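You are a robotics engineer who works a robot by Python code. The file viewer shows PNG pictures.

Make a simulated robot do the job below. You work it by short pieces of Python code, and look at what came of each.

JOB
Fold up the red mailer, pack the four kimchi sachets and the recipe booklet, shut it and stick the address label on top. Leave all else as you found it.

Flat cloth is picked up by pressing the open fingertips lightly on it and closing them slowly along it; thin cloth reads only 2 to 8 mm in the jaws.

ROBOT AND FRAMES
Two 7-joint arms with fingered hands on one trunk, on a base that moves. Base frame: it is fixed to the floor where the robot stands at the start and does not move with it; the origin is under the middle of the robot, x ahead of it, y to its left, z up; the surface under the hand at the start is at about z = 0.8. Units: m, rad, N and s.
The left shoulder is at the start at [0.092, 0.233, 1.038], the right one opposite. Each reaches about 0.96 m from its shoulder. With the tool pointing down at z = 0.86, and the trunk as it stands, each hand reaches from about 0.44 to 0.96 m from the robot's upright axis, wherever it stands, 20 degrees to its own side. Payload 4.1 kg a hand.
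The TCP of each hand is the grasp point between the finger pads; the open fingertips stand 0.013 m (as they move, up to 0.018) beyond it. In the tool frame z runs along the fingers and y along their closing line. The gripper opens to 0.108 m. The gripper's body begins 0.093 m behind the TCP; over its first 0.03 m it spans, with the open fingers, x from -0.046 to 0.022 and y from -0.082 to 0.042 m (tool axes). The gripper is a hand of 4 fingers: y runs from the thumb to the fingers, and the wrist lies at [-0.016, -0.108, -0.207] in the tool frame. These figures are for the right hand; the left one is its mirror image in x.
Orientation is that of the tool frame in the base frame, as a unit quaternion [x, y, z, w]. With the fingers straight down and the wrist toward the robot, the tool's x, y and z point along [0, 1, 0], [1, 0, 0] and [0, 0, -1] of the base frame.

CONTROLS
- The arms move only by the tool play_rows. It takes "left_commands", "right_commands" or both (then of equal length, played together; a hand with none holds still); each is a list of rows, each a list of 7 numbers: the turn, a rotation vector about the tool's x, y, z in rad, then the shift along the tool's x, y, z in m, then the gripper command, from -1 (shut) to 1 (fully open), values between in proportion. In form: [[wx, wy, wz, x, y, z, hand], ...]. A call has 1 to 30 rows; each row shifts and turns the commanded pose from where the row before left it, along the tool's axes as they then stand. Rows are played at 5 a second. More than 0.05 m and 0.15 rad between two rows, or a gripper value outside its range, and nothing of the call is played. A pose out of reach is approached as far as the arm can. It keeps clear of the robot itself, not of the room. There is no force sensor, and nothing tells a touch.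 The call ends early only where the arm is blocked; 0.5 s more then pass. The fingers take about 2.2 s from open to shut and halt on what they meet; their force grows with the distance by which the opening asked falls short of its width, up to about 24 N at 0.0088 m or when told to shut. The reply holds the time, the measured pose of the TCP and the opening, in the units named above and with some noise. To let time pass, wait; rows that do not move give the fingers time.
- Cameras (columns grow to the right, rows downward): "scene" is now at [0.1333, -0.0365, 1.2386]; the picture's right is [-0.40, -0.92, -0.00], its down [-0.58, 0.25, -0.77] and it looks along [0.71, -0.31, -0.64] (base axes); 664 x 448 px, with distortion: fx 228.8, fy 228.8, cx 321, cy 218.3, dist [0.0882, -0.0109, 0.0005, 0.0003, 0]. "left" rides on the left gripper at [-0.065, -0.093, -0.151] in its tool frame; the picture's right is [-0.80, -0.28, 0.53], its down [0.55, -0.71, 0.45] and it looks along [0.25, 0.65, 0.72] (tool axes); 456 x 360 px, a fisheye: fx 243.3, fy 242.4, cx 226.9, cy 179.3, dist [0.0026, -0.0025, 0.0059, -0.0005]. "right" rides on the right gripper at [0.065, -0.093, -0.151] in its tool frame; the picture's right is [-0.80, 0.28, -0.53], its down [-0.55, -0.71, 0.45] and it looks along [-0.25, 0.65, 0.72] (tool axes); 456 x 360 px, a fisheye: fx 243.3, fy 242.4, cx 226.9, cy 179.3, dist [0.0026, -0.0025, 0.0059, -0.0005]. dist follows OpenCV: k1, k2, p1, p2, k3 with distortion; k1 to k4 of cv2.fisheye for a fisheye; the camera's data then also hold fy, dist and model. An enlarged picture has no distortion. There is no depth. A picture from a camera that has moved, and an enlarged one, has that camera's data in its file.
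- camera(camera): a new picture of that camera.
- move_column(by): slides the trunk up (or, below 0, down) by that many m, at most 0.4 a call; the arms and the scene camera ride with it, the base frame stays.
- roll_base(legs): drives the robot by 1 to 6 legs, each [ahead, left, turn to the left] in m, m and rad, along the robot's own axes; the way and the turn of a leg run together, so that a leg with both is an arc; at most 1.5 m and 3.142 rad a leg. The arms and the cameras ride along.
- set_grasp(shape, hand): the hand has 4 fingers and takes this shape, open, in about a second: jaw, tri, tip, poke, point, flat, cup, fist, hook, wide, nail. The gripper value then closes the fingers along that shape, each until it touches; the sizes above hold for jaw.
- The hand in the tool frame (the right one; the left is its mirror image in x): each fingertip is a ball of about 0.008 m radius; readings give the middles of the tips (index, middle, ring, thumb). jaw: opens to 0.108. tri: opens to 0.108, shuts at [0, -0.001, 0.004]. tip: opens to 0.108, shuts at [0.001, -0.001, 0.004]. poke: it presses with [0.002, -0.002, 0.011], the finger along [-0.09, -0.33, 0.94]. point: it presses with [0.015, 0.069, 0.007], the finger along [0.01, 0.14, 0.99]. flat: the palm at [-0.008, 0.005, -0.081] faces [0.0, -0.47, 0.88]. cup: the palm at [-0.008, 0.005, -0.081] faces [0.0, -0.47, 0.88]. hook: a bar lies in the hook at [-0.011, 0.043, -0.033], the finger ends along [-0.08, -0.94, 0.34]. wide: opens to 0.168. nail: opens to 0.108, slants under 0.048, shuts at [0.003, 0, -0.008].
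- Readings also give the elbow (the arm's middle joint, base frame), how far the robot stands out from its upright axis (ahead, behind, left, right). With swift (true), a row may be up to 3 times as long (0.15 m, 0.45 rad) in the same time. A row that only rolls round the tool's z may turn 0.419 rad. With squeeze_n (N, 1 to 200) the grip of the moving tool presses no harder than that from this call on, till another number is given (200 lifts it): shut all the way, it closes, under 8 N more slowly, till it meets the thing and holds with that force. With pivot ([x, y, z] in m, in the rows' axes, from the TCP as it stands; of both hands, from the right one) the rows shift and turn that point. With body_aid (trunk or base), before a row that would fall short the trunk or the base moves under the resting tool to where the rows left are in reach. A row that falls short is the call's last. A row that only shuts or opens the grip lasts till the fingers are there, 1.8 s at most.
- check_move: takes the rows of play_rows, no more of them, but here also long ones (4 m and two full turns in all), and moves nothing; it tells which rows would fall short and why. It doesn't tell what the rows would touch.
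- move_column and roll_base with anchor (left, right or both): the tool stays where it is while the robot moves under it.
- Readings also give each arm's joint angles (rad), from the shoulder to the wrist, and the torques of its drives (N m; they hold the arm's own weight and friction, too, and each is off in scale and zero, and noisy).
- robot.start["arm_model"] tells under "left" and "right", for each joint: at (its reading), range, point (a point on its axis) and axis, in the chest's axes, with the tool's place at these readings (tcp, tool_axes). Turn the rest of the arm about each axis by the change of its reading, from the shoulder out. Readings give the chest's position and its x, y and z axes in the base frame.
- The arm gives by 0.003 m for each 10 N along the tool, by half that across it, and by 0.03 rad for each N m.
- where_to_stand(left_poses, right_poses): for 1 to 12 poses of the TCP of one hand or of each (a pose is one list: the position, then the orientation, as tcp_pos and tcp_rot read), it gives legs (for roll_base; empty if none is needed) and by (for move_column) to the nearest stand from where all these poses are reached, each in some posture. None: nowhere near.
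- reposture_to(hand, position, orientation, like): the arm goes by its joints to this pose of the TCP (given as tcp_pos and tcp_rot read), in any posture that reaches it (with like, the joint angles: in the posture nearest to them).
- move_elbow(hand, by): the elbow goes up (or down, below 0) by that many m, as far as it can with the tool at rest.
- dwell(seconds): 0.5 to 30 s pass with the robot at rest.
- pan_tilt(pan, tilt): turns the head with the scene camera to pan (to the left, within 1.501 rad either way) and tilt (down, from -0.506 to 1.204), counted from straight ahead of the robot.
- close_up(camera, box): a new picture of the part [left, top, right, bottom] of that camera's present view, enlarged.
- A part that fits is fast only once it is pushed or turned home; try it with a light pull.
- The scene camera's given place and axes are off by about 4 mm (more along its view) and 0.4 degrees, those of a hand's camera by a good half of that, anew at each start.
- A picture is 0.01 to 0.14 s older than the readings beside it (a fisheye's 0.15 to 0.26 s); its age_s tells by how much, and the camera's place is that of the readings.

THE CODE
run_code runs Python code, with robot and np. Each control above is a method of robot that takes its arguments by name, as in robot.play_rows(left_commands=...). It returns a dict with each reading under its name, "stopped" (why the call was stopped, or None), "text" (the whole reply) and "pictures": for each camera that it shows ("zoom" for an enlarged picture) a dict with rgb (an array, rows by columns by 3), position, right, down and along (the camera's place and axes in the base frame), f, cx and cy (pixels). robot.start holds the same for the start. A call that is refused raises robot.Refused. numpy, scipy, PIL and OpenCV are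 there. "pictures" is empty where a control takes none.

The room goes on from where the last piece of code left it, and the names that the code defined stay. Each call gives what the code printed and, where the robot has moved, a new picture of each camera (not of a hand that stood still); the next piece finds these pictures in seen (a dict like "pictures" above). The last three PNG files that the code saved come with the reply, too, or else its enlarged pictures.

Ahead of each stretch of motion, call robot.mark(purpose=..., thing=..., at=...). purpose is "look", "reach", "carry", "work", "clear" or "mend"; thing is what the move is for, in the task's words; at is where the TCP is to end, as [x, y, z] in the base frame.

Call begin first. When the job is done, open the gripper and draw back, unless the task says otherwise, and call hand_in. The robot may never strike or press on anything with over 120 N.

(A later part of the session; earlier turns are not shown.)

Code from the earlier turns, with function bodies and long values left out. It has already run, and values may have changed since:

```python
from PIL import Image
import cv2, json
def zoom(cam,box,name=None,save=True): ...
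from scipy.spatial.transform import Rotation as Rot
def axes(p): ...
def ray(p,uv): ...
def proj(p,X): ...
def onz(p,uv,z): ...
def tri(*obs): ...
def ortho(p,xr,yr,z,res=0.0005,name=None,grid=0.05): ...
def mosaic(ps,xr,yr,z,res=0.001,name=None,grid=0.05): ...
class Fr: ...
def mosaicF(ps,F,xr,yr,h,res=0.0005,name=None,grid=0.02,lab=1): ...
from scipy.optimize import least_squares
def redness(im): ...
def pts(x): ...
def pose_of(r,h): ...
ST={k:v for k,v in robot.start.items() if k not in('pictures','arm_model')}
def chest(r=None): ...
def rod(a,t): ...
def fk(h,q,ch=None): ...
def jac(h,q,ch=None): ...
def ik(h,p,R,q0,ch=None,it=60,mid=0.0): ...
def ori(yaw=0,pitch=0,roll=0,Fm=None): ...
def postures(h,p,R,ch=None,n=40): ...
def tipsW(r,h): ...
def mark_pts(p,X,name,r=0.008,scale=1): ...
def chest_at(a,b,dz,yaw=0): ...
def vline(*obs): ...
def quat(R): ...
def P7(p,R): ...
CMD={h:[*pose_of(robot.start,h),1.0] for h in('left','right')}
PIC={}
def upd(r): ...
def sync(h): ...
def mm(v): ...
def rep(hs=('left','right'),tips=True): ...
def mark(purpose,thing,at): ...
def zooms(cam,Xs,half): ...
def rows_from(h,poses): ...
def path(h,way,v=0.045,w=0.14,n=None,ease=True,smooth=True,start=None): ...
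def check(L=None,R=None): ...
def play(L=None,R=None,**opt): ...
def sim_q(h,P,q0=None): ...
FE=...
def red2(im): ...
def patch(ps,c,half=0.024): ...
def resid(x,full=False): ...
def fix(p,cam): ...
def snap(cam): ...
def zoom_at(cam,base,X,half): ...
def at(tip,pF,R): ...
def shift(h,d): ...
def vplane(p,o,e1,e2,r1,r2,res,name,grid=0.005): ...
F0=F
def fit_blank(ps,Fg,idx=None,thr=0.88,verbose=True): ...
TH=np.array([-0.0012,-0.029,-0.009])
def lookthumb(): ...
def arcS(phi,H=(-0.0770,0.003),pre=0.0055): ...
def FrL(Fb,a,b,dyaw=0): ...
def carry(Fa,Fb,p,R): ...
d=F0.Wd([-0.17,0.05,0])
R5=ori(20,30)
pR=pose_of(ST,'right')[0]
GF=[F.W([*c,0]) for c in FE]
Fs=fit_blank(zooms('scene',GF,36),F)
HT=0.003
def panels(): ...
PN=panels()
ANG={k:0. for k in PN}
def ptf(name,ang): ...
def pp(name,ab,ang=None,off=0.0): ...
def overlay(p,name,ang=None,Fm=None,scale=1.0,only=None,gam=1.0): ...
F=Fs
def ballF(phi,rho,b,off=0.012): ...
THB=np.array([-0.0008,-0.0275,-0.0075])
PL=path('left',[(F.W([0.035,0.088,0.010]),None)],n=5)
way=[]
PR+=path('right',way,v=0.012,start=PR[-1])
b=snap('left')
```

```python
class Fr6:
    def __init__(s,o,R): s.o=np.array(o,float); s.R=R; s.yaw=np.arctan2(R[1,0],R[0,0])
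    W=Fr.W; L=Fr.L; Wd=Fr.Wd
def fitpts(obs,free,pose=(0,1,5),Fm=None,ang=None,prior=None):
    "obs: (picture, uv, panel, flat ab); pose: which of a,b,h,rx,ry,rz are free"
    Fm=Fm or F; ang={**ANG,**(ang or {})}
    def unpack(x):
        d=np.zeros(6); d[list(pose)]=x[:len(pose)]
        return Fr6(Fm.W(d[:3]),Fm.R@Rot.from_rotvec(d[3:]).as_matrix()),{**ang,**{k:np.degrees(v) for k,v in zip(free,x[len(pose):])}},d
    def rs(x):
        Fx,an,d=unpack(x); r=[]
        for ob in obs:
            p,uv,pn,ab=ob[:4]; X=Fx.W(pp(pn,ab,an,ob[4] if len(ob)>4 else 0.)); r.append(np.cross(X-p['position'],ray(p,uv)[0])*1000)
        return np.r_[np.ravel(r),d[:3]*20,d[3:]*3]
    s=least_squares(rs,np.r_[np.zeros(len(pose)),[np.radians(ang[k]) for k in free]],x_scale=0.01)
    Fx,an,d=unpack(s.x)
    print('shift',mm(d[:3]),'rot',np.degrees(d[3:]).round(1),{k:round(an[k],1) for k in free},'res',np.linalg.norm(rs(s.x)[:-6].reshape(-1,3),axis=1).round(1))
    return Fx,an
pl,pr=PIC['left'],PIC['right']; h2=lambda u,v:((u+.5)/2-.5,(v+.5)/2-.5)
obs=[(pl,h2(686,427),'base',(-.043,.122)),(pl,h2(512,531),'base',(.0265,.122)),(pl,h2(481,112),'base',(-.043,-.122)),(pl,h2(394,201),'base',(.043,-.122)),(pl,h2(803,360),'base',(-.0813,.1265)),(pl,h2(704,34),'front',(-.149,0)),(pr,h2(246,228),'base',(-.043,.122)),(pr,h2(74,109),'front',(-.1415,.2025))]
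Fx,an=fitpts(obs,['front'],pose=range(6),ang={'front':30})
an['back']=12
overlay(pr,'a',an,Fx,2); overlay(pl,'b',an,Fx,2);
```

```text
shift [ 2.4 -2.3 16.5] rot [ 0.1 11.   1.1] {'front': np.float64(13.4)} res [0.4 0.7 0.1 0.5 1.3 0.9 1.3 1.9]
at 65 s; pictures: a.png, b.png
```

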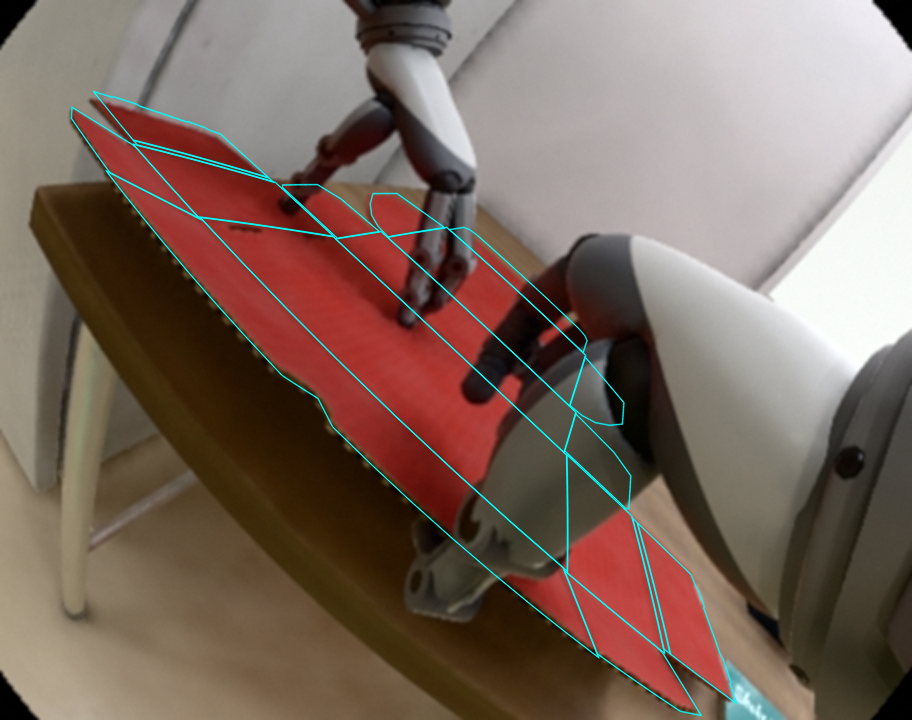

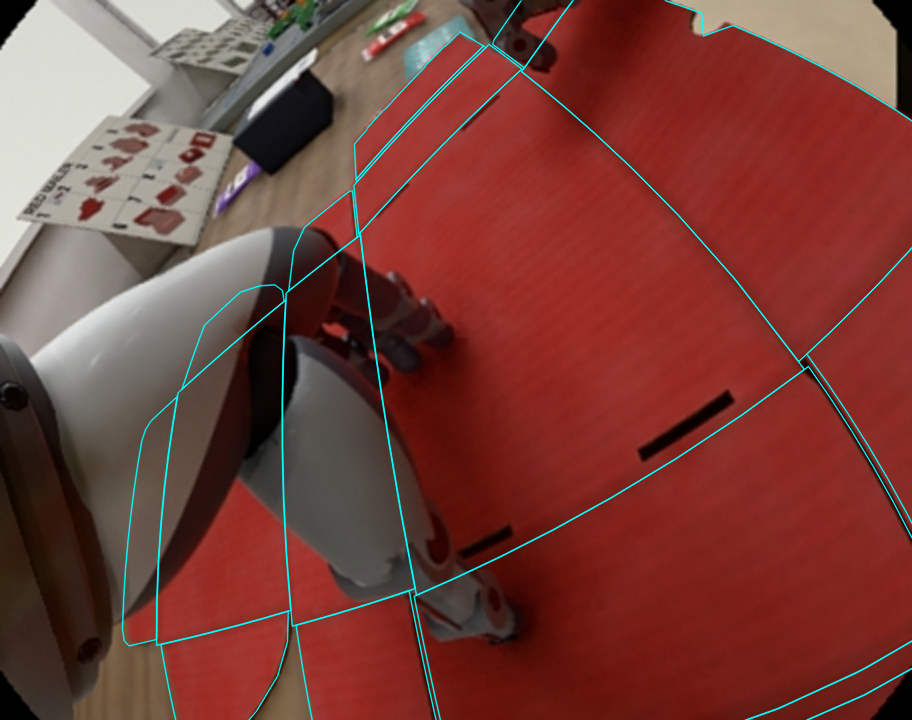

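```python
PL=path('left',[(F.W([-0.010,0.088,0.008]),None)],n=6)
mark('work','red mailer front wall',PL[-1][0])
play(L=PL); rep()
def both(an=None,Fm=None,sc=2):
    overlay(snap('right'),'a',an,Fm,sc); overlay(snap('left'),'b',an,Fm,sc)
both({'front':58})
```

```text
left tcp [-6.  87.1 13.8] meas-cmd [ 4.  -0.9  5.8] rot err [-0.024  0.012 -0.008] open 0.0999 jaw
   tips tool [[-8.0, 53.5, 5.3], [7.8, 62.6, 4.1], [27.4, 61.8, -0.3], [7.1, -58.5, 1.4]] 
   tips F [[-8.7, 33.0, 9.6], [7.8, 25.4, 11.2], [27.2, 28.2, 15.8], [-4.5, 145.9, 11.2]]
   q [ 0.83  0.86 -0.78  1.7   1.65 -1.22 -0.83] tau [11.97, 7.01, 2.49, 3.08, -0.39, -2.05, -0.12] elbow [-0.32  0.35  0.22]
right tcp [-96.9 -50.8  53.8] meas-cmd [-0.1 -1.3 -0.6] rot err [-0.004 -0.    -0.   ] open 0.0455 nail
   tips tool [[0.2, 31.0, -7.7], [-10.3, -3.9, -50.7], [-27.5, -6.7, -60.2], [-1.3, -29.8, -8.6]] 
   tips F [[-72.4, -41.7, 72.2], [-114.1, -68.0, 99.6], [-113.9, -86.2, 107.5], [-125.5, -62.6, 51.0]]
   q [ 1.53  0.46 -2.04  2.25  0.16 -1.59  2.29] tau [23.28, 6.89, 10.22, 2.89, -1.83, -1.68, -0.02] elbow [-0.1  -0.38  0.36]
t 66.4
at 67 s; pictures: scene, right, left, a.png, b.png
```

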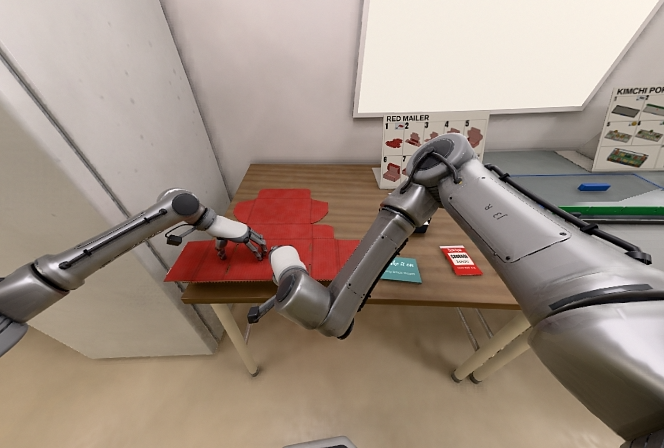

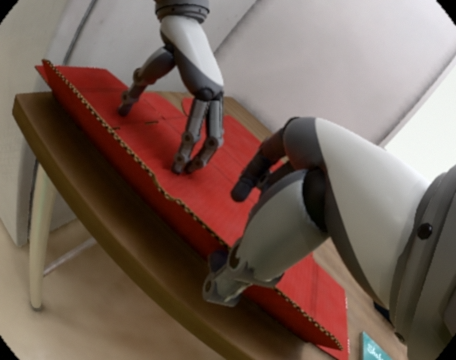

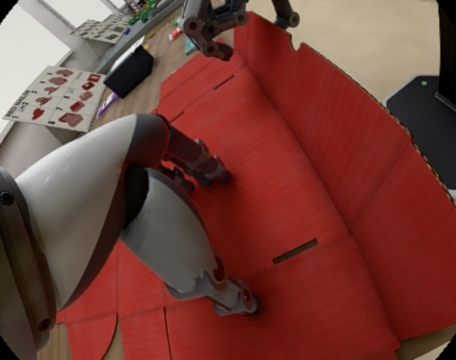

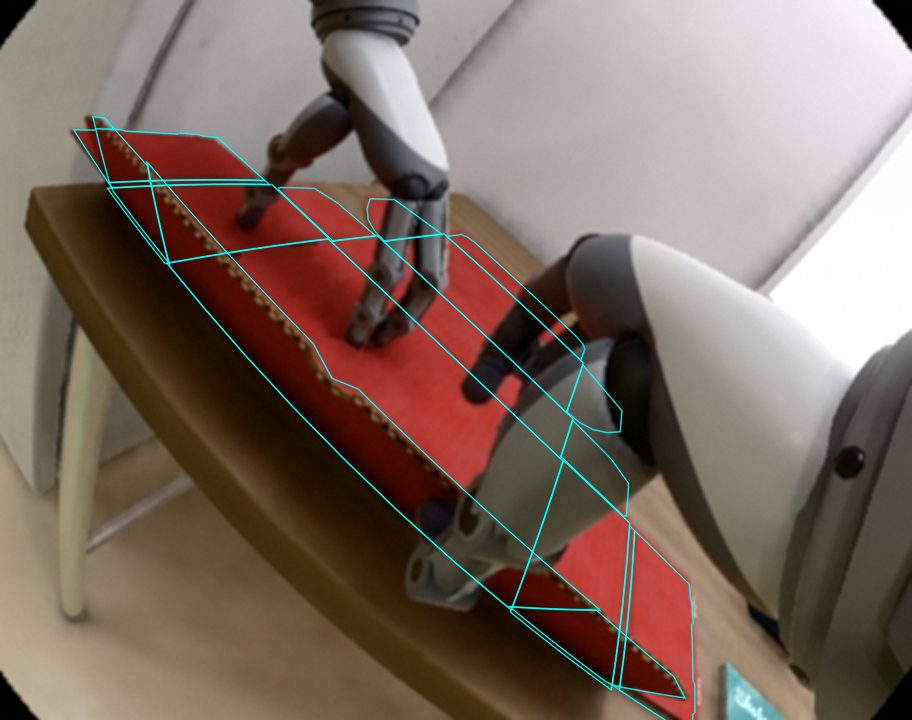

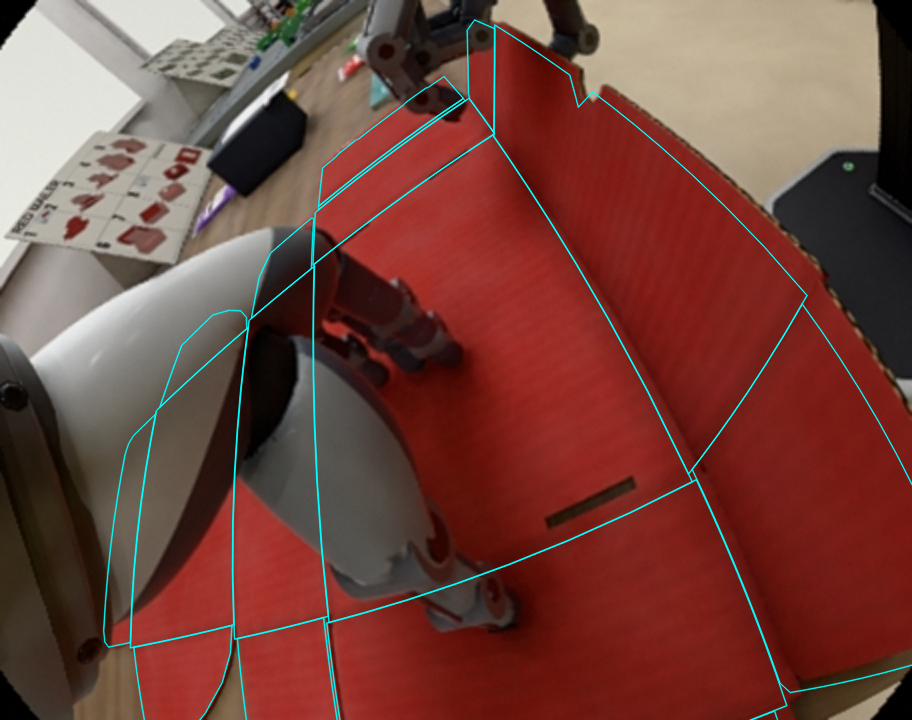

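```python
way=[]
for ph,rho,pt in((75,0.063,17),(90,0.063,13),(105,0.063,10),(116,0.063,8),(126,0.063,6)):
    Rr=ori(20,pt); way.append((at(THB,ballF(ph,rho,-0.06),Rr),Rr))
PR=path('right',way,v=0.012)
mark('work','red mailer front wall',PR[-1][0])
play(R=PR); rep()
both({'front':122}); PA=dict(PIC)
```

```text
left tcp [-8.1 86.1 13.9] meas-cmd [ 1.9 -1.9  5.9] rot err [-0.024  0.006 -0.006] open 0.0994 jaw
   tips tool [[-8.1, 51.7, 6.0], [8.8, 61.2, 4.2], [27.4, 61.8, -0.3], [6.9, -57.2, 2.3]] 
   tips F [[-11.2, 33.8, 9.0], [6.5, 25.9, 11.1], [25.0, 27.2, 15.8], [-6.5, 143.6, 10.4]]
   q [ 0.83  0.87 -0.79  1.7   1.66 -1.21 -0.83] tau [13.31, 7.68, 3.43, 2.92, -0.61, -1.2, 0.03] elbow [-0.32  0.35  0.22]
right tcp [-29.5 -51.8  58.1] meas-cmd [-1.6 -2.1  1.7] rot err [-0.004  0.002  0.003] open 0.0457 nail
   tips tool [[0.2, 31.0, -7.7], [-10.3, -3.9, -50.7], [-27.5, -6.7, -60.2], [-1.7, -30.2, -10.0]] 
   tips F [[-1.3, -41.4, 69.1], [-34.7, -64.7, 108.1], [-32.5, -82.2, 117.2], [-58.1, -63.9, 64.8]]
   q [ 1.63  0.57 -1.95  2.07  0.52 -1.17  2.08] tau [22.46, 7.73, 9.6, -0.42, -1.28, -1.02, -0.15] elbow [-0.1  -0.41  0.41]
t 69.2
at 69 s; pictures: scene, right, a.png, b.png
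```

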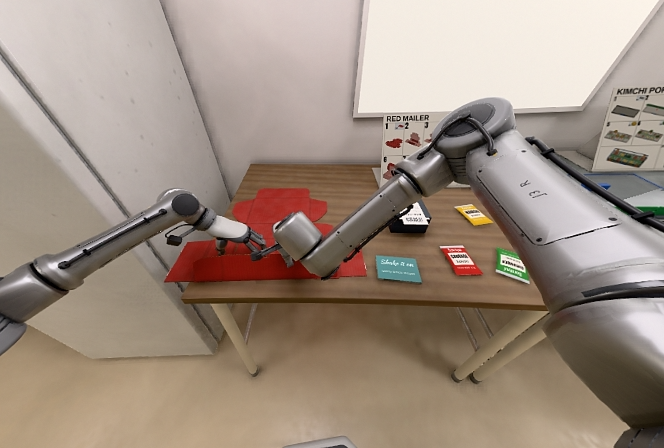

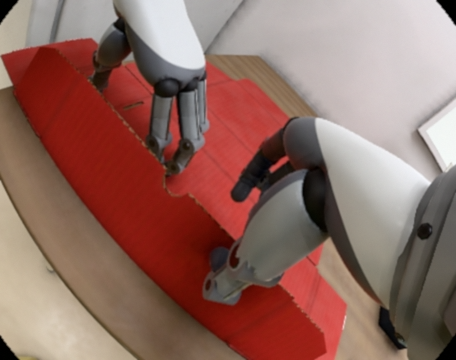

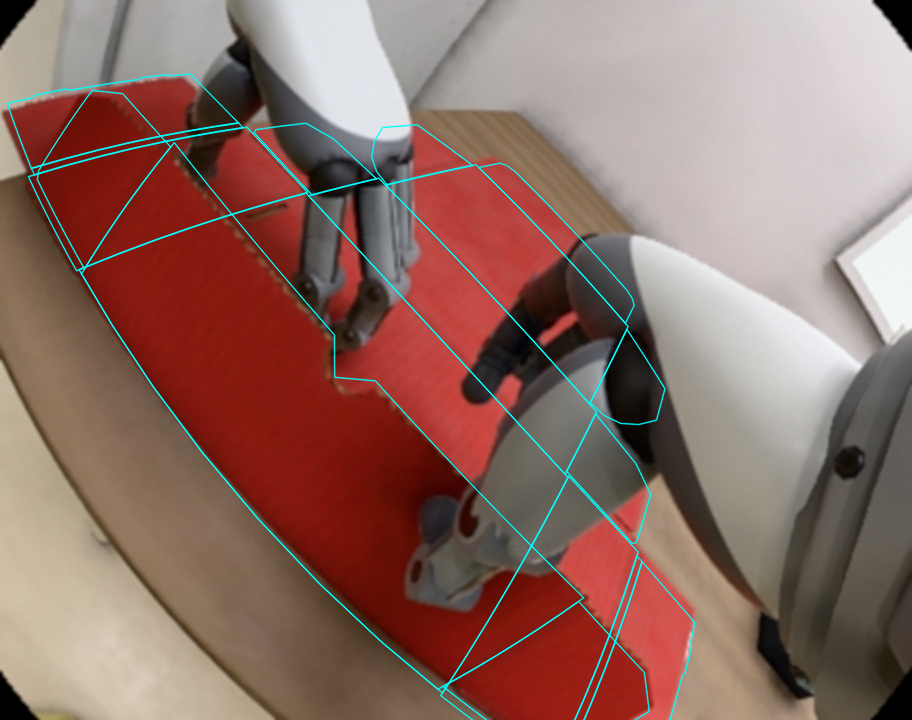

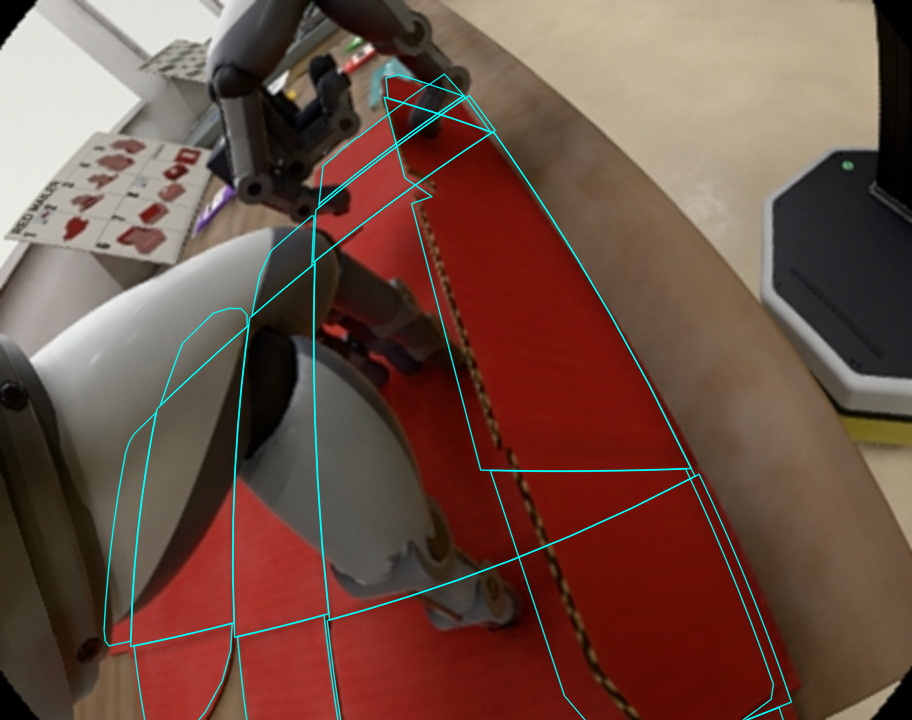

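```python
Rr=ori(15,2)
PR=path('right',[(at(THB,ballF(105,0.063,-0.06),ori(18,4)),ori(18,4)),(F.W([-0.090,-0.05,0.056]),Rr)],v=0.014)
mark('work','red mailer front wall',PR[-1][0])
play(R=PR); rep()
both({'front':90})
```

```text
left tcp [-8.4 86.4 13.7] meas-cmd [ 1.6 -1.6  5.7] rot err [-0.022  0.006 -0.004] open 0.1025 jaw
   tips tool [[-7.2, 51.7, 5.4], [8.8, 61.2, 5.1], [27.4, 61.8, -0.3], [6.2, -61.0, 2.1]] 
   tips F [[-10.8, 34.1, 9.3], [6.0, 26.1, 9.9], [24.5, 27.3, 15.5], [-7.8, 147.6, 10.4]]
   q [ 0.83  0.87 -0.79  1.7   1.66 -1.22 -0.84] tau [13.3, 6.95, 3.94, 4.14, -0.78, -0.92, -0.08] elbow [-0.32  0.35  0.22]
right tcp [-89.9 -50.9  58. ] meas-cmd [ 0.1 -0.9  2. ] rot err [-0.002  0.    -0.001] open 0.0457 nail
   tips tool [[0.2, 31.0, -7.7], [-10.3, -3.9, -50.7], [-27.5, -6.7, -60.2], [-1.4, -30.9, -8.7]] 
   tips F [[-60.3, -42.8, 66.8], [-92.8, -62.4, 108.5], [-91.4, -79.8, 117.9], [-119.7, -60.4, 65.6]]
   q [ 1.64  0.52 -1.91  2.2   0.63 -1.33  2.19] tau [21.46, 6.74, 9.17, 2.35, -1.16, -0.7, -0.05] elbow [-0.1  -0.39  0.42]
t 71.1
at 71 s; pictures: scene, right, a.png, b.png
```

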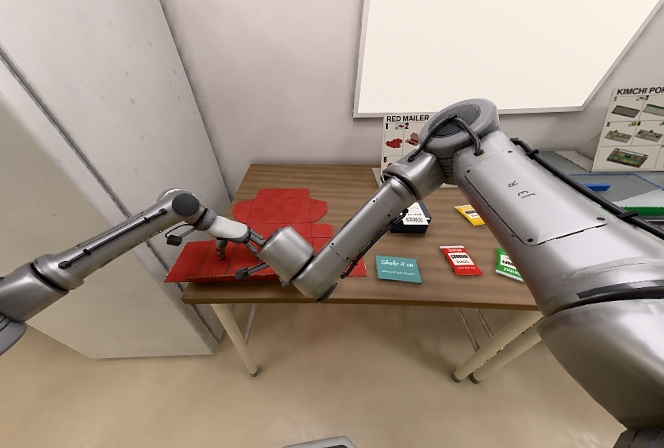

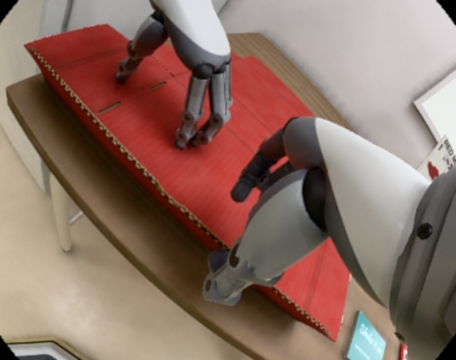

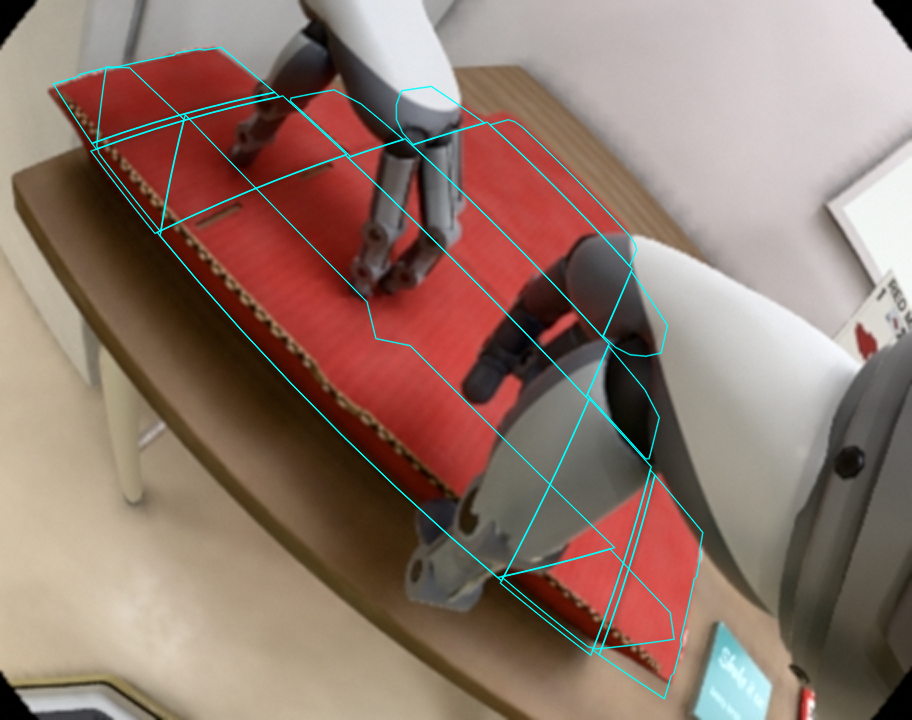

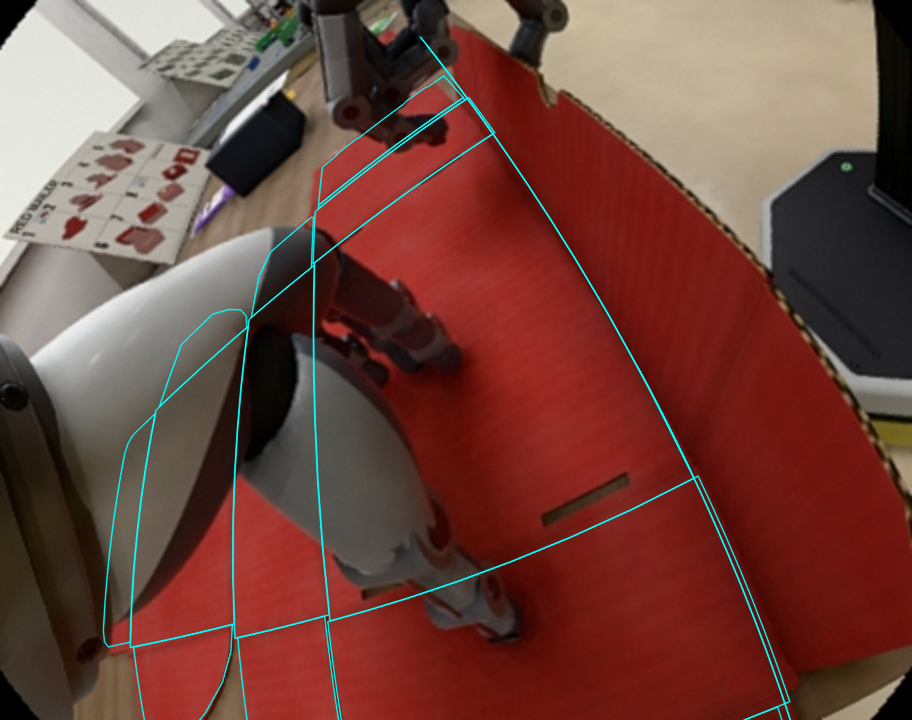

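```python
pl,pr=PIC['left'],PIC['right']
obs=[(pl,h2(585,499),'base',(-.043,.122)),(pr,h2(219,216),'base',(-.043,.122)),(pl,h2(548,104),'front',(-.149,0)),(pl,h2(768,277),'front',(-.1595,.1255)),(pr,h2(668,684),'front',(-.1415,-.2025)),(pr,h2(49,90),'innerL',(-.0762,.2895))]
Fx,an=fitpts(obs,['front'],ang={'front':70})
T=tipsW(ST,'right'); p=zoom_at('left',pl,T[3],25); Image.fromarray(overlay(p,None,an,Fx,1.5,['front'],0.7)).save('a.png')
p=zoom_at('right',pr,T[3],40); Image.fromarray(overlay(p,None,an,Fx,1.5,['front'],0.7)).save('b.png')
```

```text
shift [-0.5 -4.   0. ] rot [0.  0.  0.8] {'front': np.float64(67.0)} res [0.7 2.4 1.2 1.4 4.  1. ]
at 71 s; pictures: a.png, b.png
```

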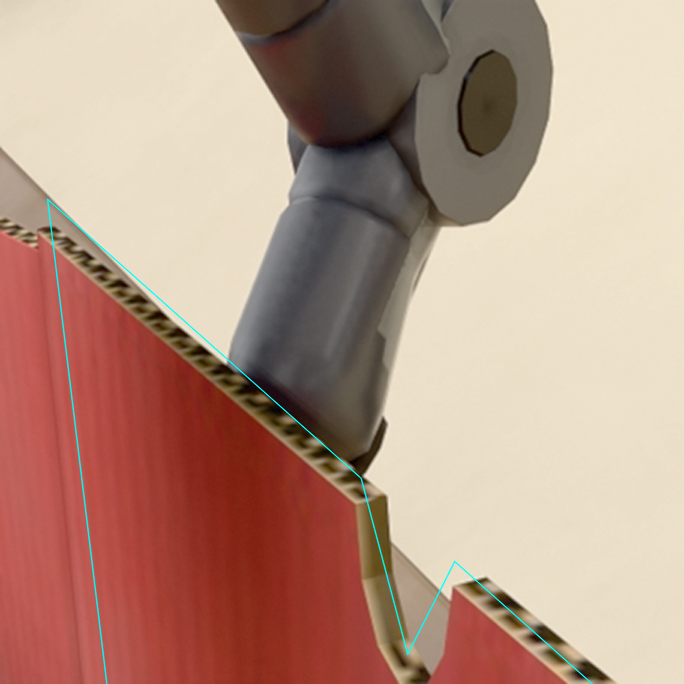

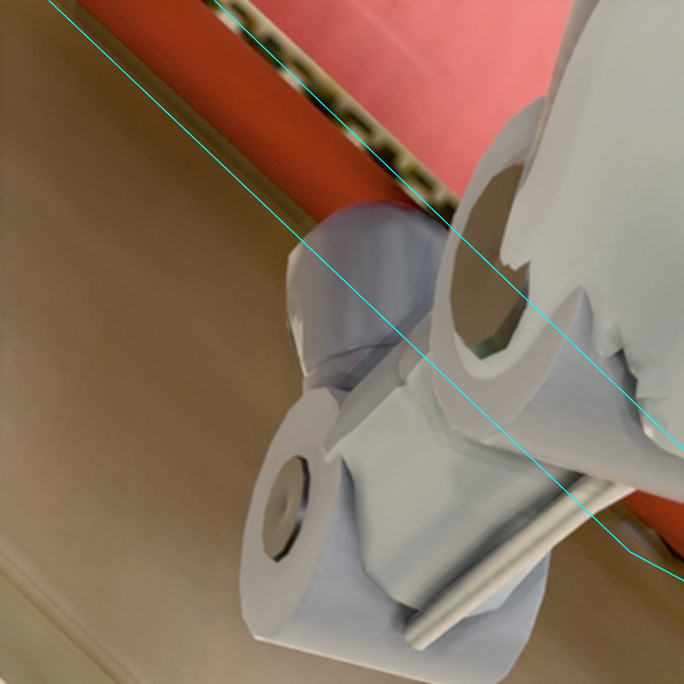

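```python
PR=path('right',[(shift('right',[-0.017,0,-0.011]),None)],n=3,ease=False)
mark('work','red mailer front wall',PR[-1][0])
play(R=PR); rep(('right',))
both({'front':60})
T=tipsW(ST,'right'); p=zoom_at('right',PIC['right'],T[3],50); Image.fromarray(overlay(p,None,{'front':60},F,1.5,['front'],0.7)).save('c.png')
```

```text
right tcp [-106.2  -50.8   47.6] meas-cmd [ 0.8 -0.8  2.6] rot err [-0.002  0.    -0.001] open 0.0468 nail
   tips tool [[0.2, 31.0, -7.7], [-10.3, -3.9, -50.7], [-27.5, -6.7, -60.2], [-1.5, -32.6, -9.9]] 
   tips F [[-76.6, -42.6, 56.4], [-109.1, -62.2, 98.1], [-107.6, -79.7, 107.5], [-137.6, -60.8, 56.3]]
   q [ 1.63  0.49 -1.93  2.22  0.61 -1.36  2.23] tau [20.98, 5.89, 8.91, 2.45, -1.14, -0.52, -0.12] elbow [-0.1  -0.38  0.41]
t 72.3
at 72 s; pictures: scene, right, a.png, b.png, c.png
```

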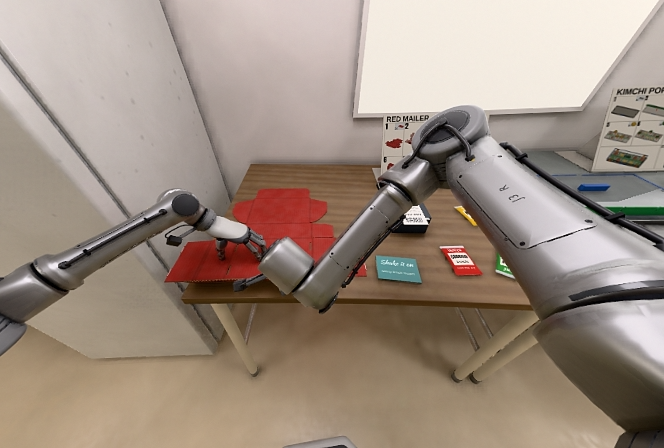

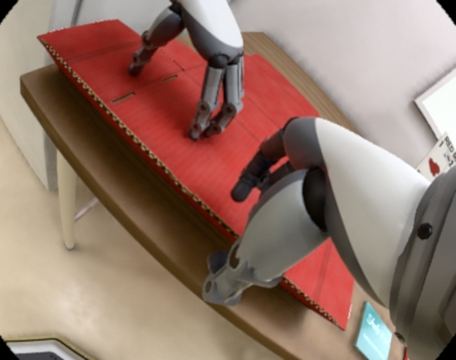

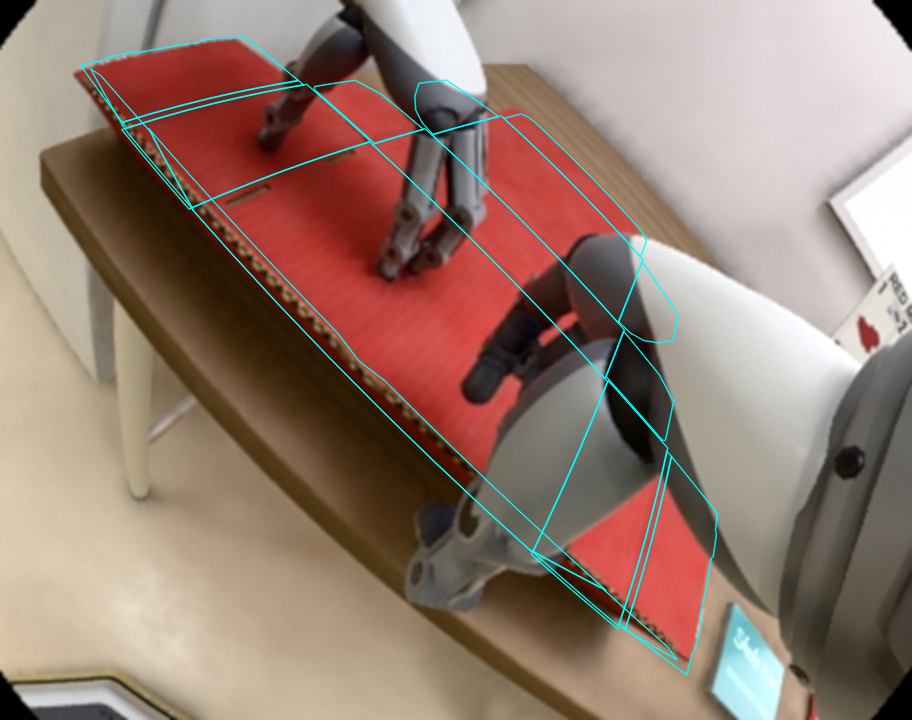

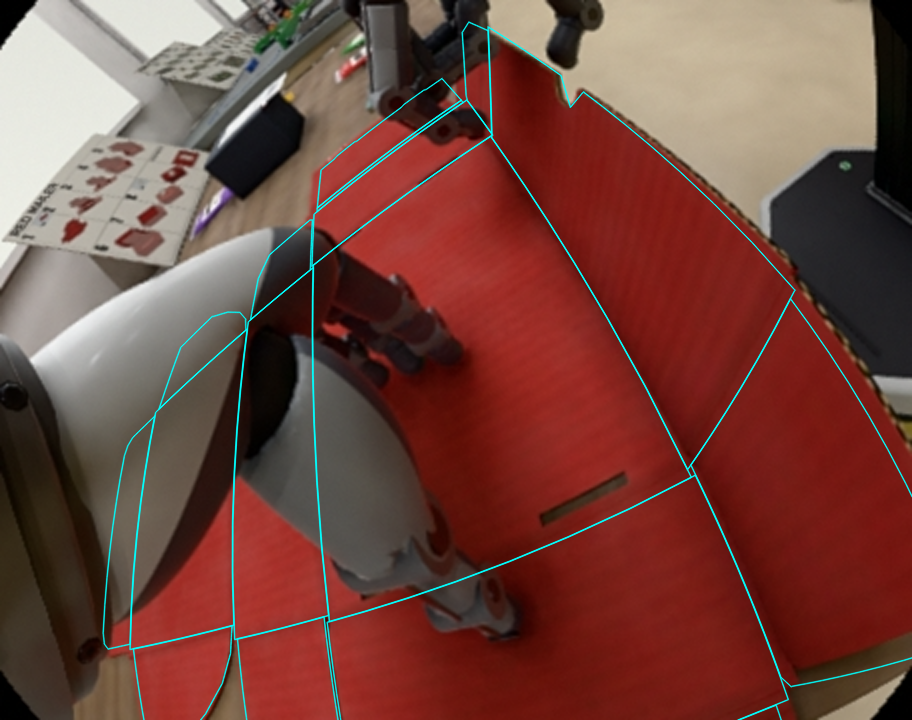

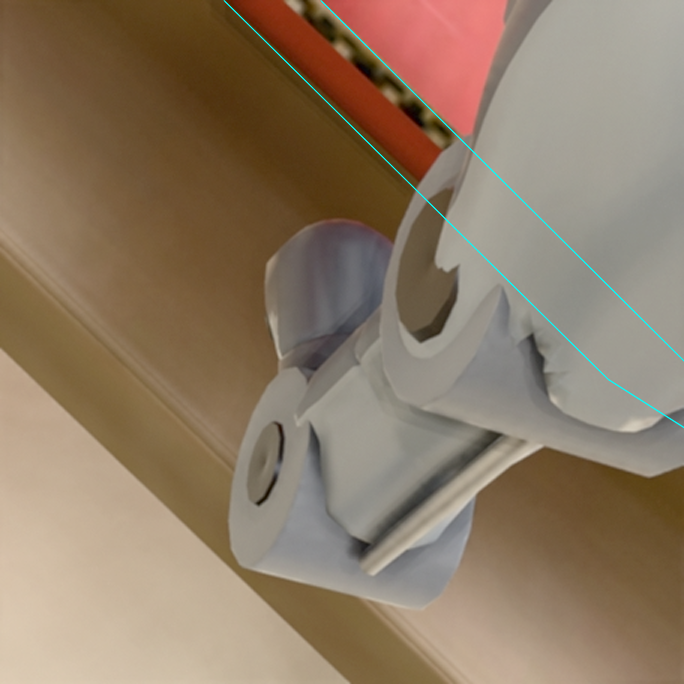

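```python
PL=path('left',[(F.W([0.030,0.088,0.009]),None)],n=5)
way=[]
for ph,rho,pt,off in((70,0.063,4,.012),(95,0.063,4,.012),(120,0.063,4,.0125),(140,0.063,3,.013),(152,0.063,2,.013),(163,0.063,2,.013)):
    Rr=ori(15,pt); way.append((at(THB,ballF(ph,rho,-0.06,off),Rr),Rr))
PR=path('right',way,v=0.016)
mark('work','red mailer front wall',PR[-1][0])
play(L=PL,R=PR); rep()
both({'front':158})
```

```text
left tcp [28.9 86.9 13.2] meas-cmd [-1.1 -1.1  4.2] rot err [-0.02   0.008  0.004] open 0.1037 jaw
   tips tool [[-6.8, 55.3, 4.0], [9.7, 62.3, 4.0], [27.4, 61.8, -0.3], [7.9, -62.6, 2.2]] 
   tips F [[26.8, 31.2, 10.1], [43.8, 25.6, 10.4], [61.4, 27.7, 14.9], [31.6, 149.9, 10.0]]
   q [ 0.9   0.79 -0.8   1.53  1.68 -1.26 -0.92] tau [17.22, 8.25, 4.78, 2.04, -1.08, -0.43, -0.07] elbow [-0.29  0.32  0.22]
right tcp [  0.3 -50.6  34.8] meas-cmd [-1.4  1.4  7.5] rot err [ 0.008 -0.    -0.001] open 0.0469 nail
   tips tool [[0.2, 31.0, -7.7], [-10.3, -3.9, -50.7], [-27.5, -6.7, -60.2], [-1.8, -32.4, -10.0]] 
   tips F [[30.0, -42.4, 43.3], [-2.1, -61.9, 85.4], [-0.6, -79.3, 94.8], [-30.7, -60.8, 43.9]]
   q [ 1.62  0.54 -1.93  1.94  0.66 -1.1   2.03] tau [18.46, 8.7, 4.19, -1.83, 0.2, -1.28, -0.39] elbow [-0.1 -0.4  0.4]
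t 74.6
at 75 s; pictures: scene, right, left, a.png, b.png
```

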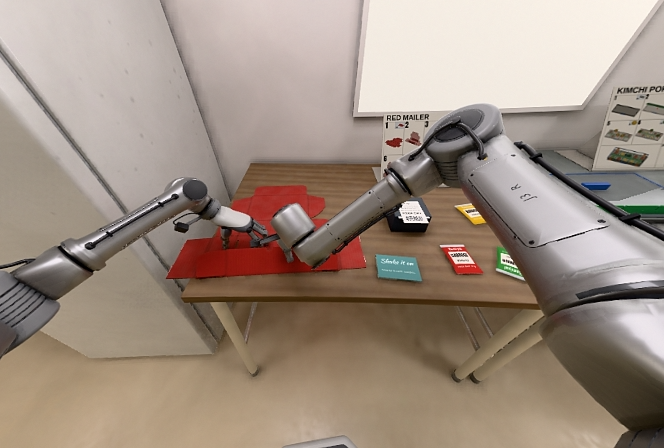

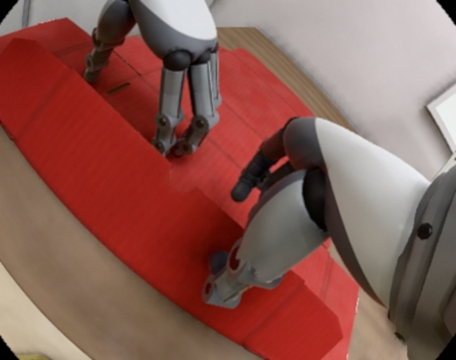

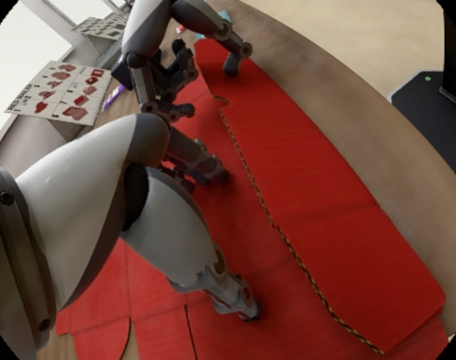

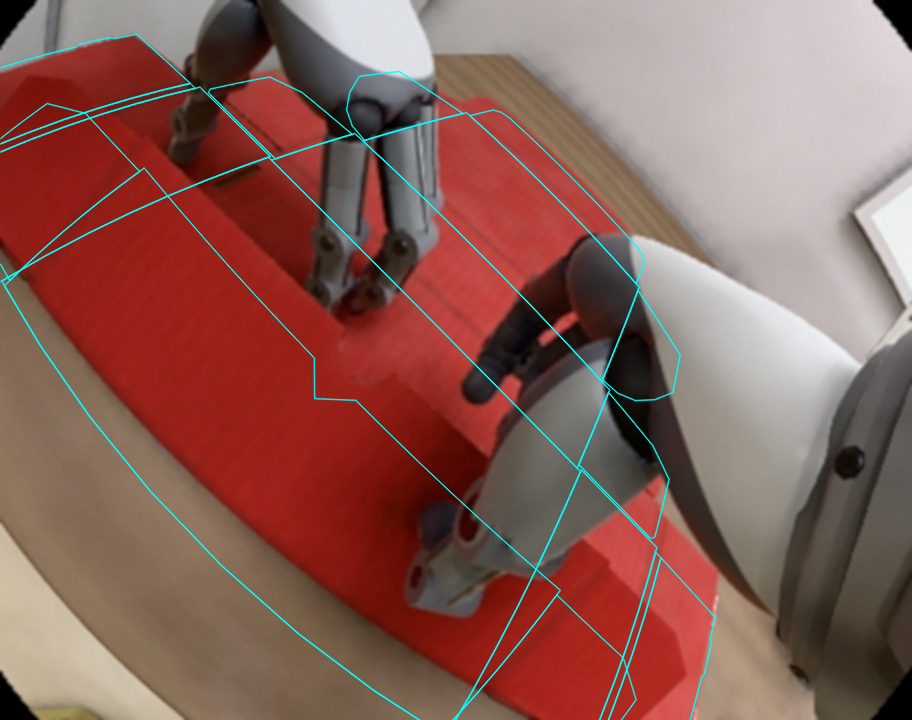

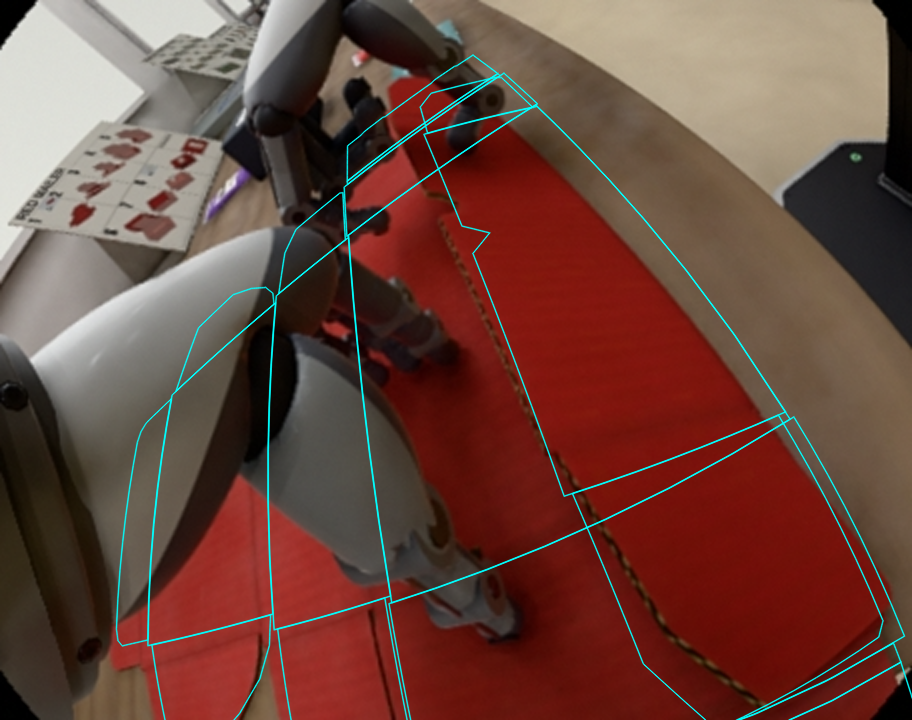

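```python
pl,pr=PIC['left'],PIC['right']
GF=[F.W([*c,0]) for c in FE]; ps=zooms('scene',GF,36)
Fg=FrL(F,0.012,0,1.5); Fg=fit_blank(ps,Fg,[7,8,11,12,13,14,15,16,19,20,9,10]); Fg=fit_blank(ps,Fg,[7,8,11,12,13,14,15,16,19,20,9,10])
print(mm(F.L(Fg.o)),np.degrees(Fg.yaw-F.yaw))
obs=[(pl,h2(544,452),'front',(-.1595,.1255)),(pl,h2(440,222),'front',(-.1595,.011)),(pr,h2(34,75),'front',(-.1415,.2025),-.003),(pr,h2(686,674),'front',(-.1415,-.2025),-.003)]
Fx,an=fitpts(obs,['front'],pose=(),Fm=Fg,ang={'front':140})
both(an,Fg); print(mm(Fg.L(tipsW(ST,'right')[3])))
```

```text
n 8 shift [ 5.1 -1.8] turn 2.23 res 3.2
n 9 shift [ 0.7 -0.4] turn 0.21 res 12.7
[17.9 -2.   0. ] 3.938721220866923
shift [0. 0. 0.] rot [0. 0. 0.] {'front': np.float64(137.2)} res [0.5 3.  1.6 3.3]
[-52.5 -55.3  43.9]
at 75 s; pictures: a.png, b.png
```

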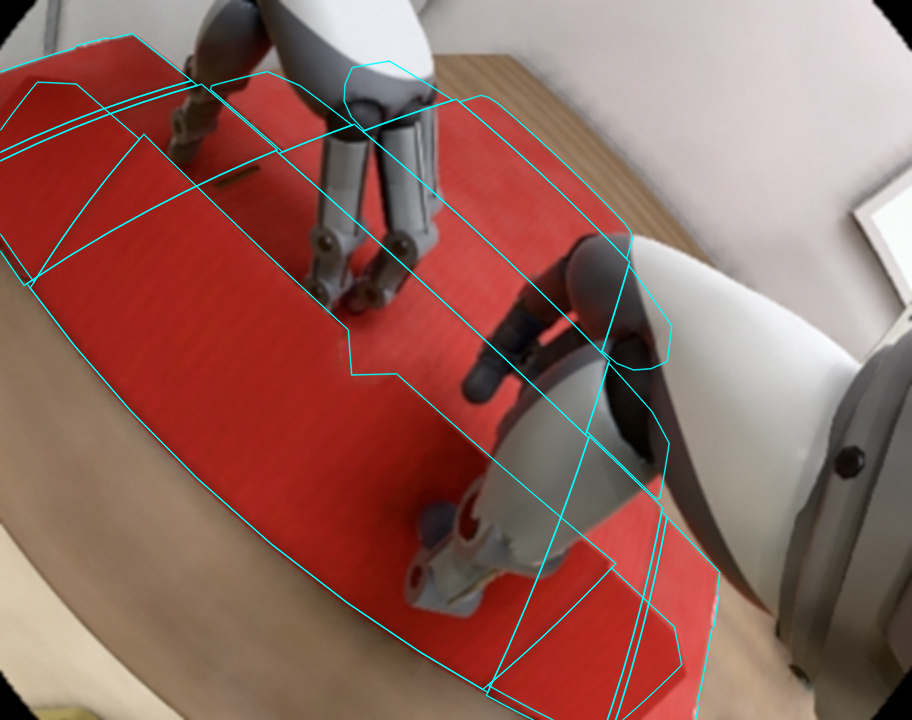

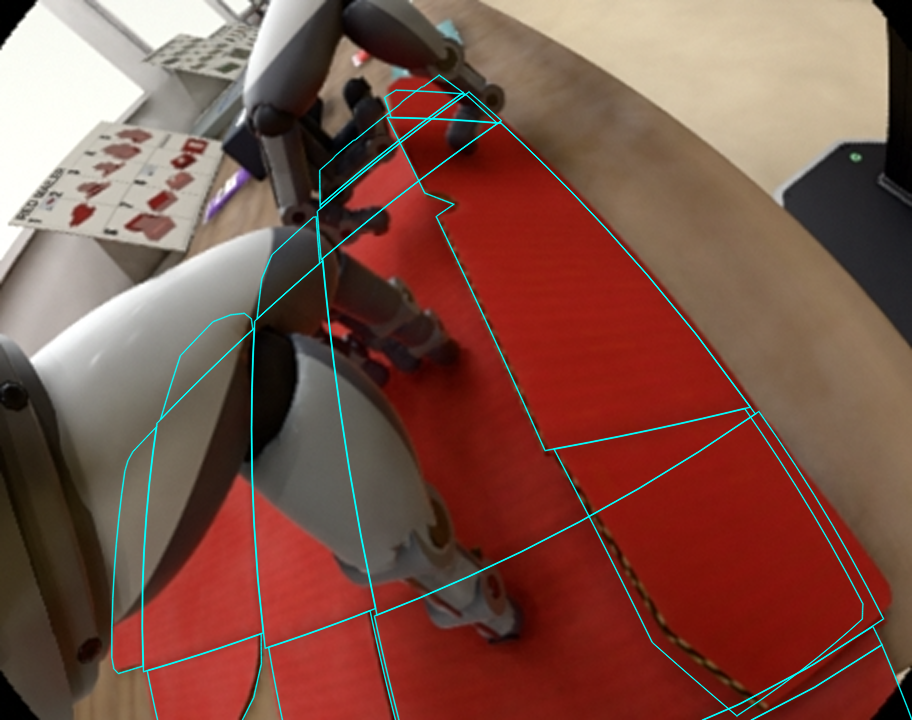

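```python
F=Fg
way=[]
for ph,rho,off in((143,0.058,.012),(150,0.065,.012),(158,0.067,.012),(165,0.067,.012)):
    Rr=ori(11,2); way.append((at(THB,ballF(ph,rho,-0.054,off),Rr),Rr))
PR=path('right',way,v=0.008)
PL=path('left',[(shift('left',[0.006,0,-0.001]),None)],n=3)
mark('work','red mailer front wall',PR[-1][0])
play(L=PL,R=PR); rep()
both({'front':158})
```

```text
left tcp [25.  88.5 13.1] meas-cmd [ 0.7 -0.4  5.1] rot err [-0.026  0.012 -0.006] open 0.1023 jaw
   tips tool [[-8.4, 60.8, 3.0], [11.2, 60.0, 3.6], [27.4, 61.8, -0.3], [7.5, -61.0, 1.8]] 
   tips F [[18.2, 27.5, 11.4], [37.8, 28.8, 11.1], [53.9, 27.5, 15.3], [31.0, 149.7, 10.0]]
   q [ 0.92  0.78 -0.79  1.49  1.68 -1.26 -0.93] tau [15.66, 5.27, 3.04, 2.92, -0.49, -1.28, 0.02] elbow [-0.28  0.34  0.22]
right tcp [  3.6 -47.3  36.1] meas-cmd [-3.8  0.6 10.7] rot err [ 0.011  0.003 -0.002] open 0.0469 nail
   tips tool [[0.2, 31.0, -7.7], [-10.3, -3.9, -50.7], [-27.5, -6.7, -60.2], [-2.4, -35.1, -10.2]] 
   tips F [[33.8, -41.2, 44.6], [0.6, -58.5, 86.7], [0.9, -76.0, 96.0], [-30.6, -56.5, 45.4]]
   q [ 1.61  0.54 -1.92  1.86  0.7  -1.05  1.96] tau [17.78, 8.36, 3.36, -4.32, -0.16, -1.32, -0.31] elbow [-0.14 -0.38  0.4 ]
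t 76.7
at 77 s; pictures: scene, right, left, a.png, b.png
```

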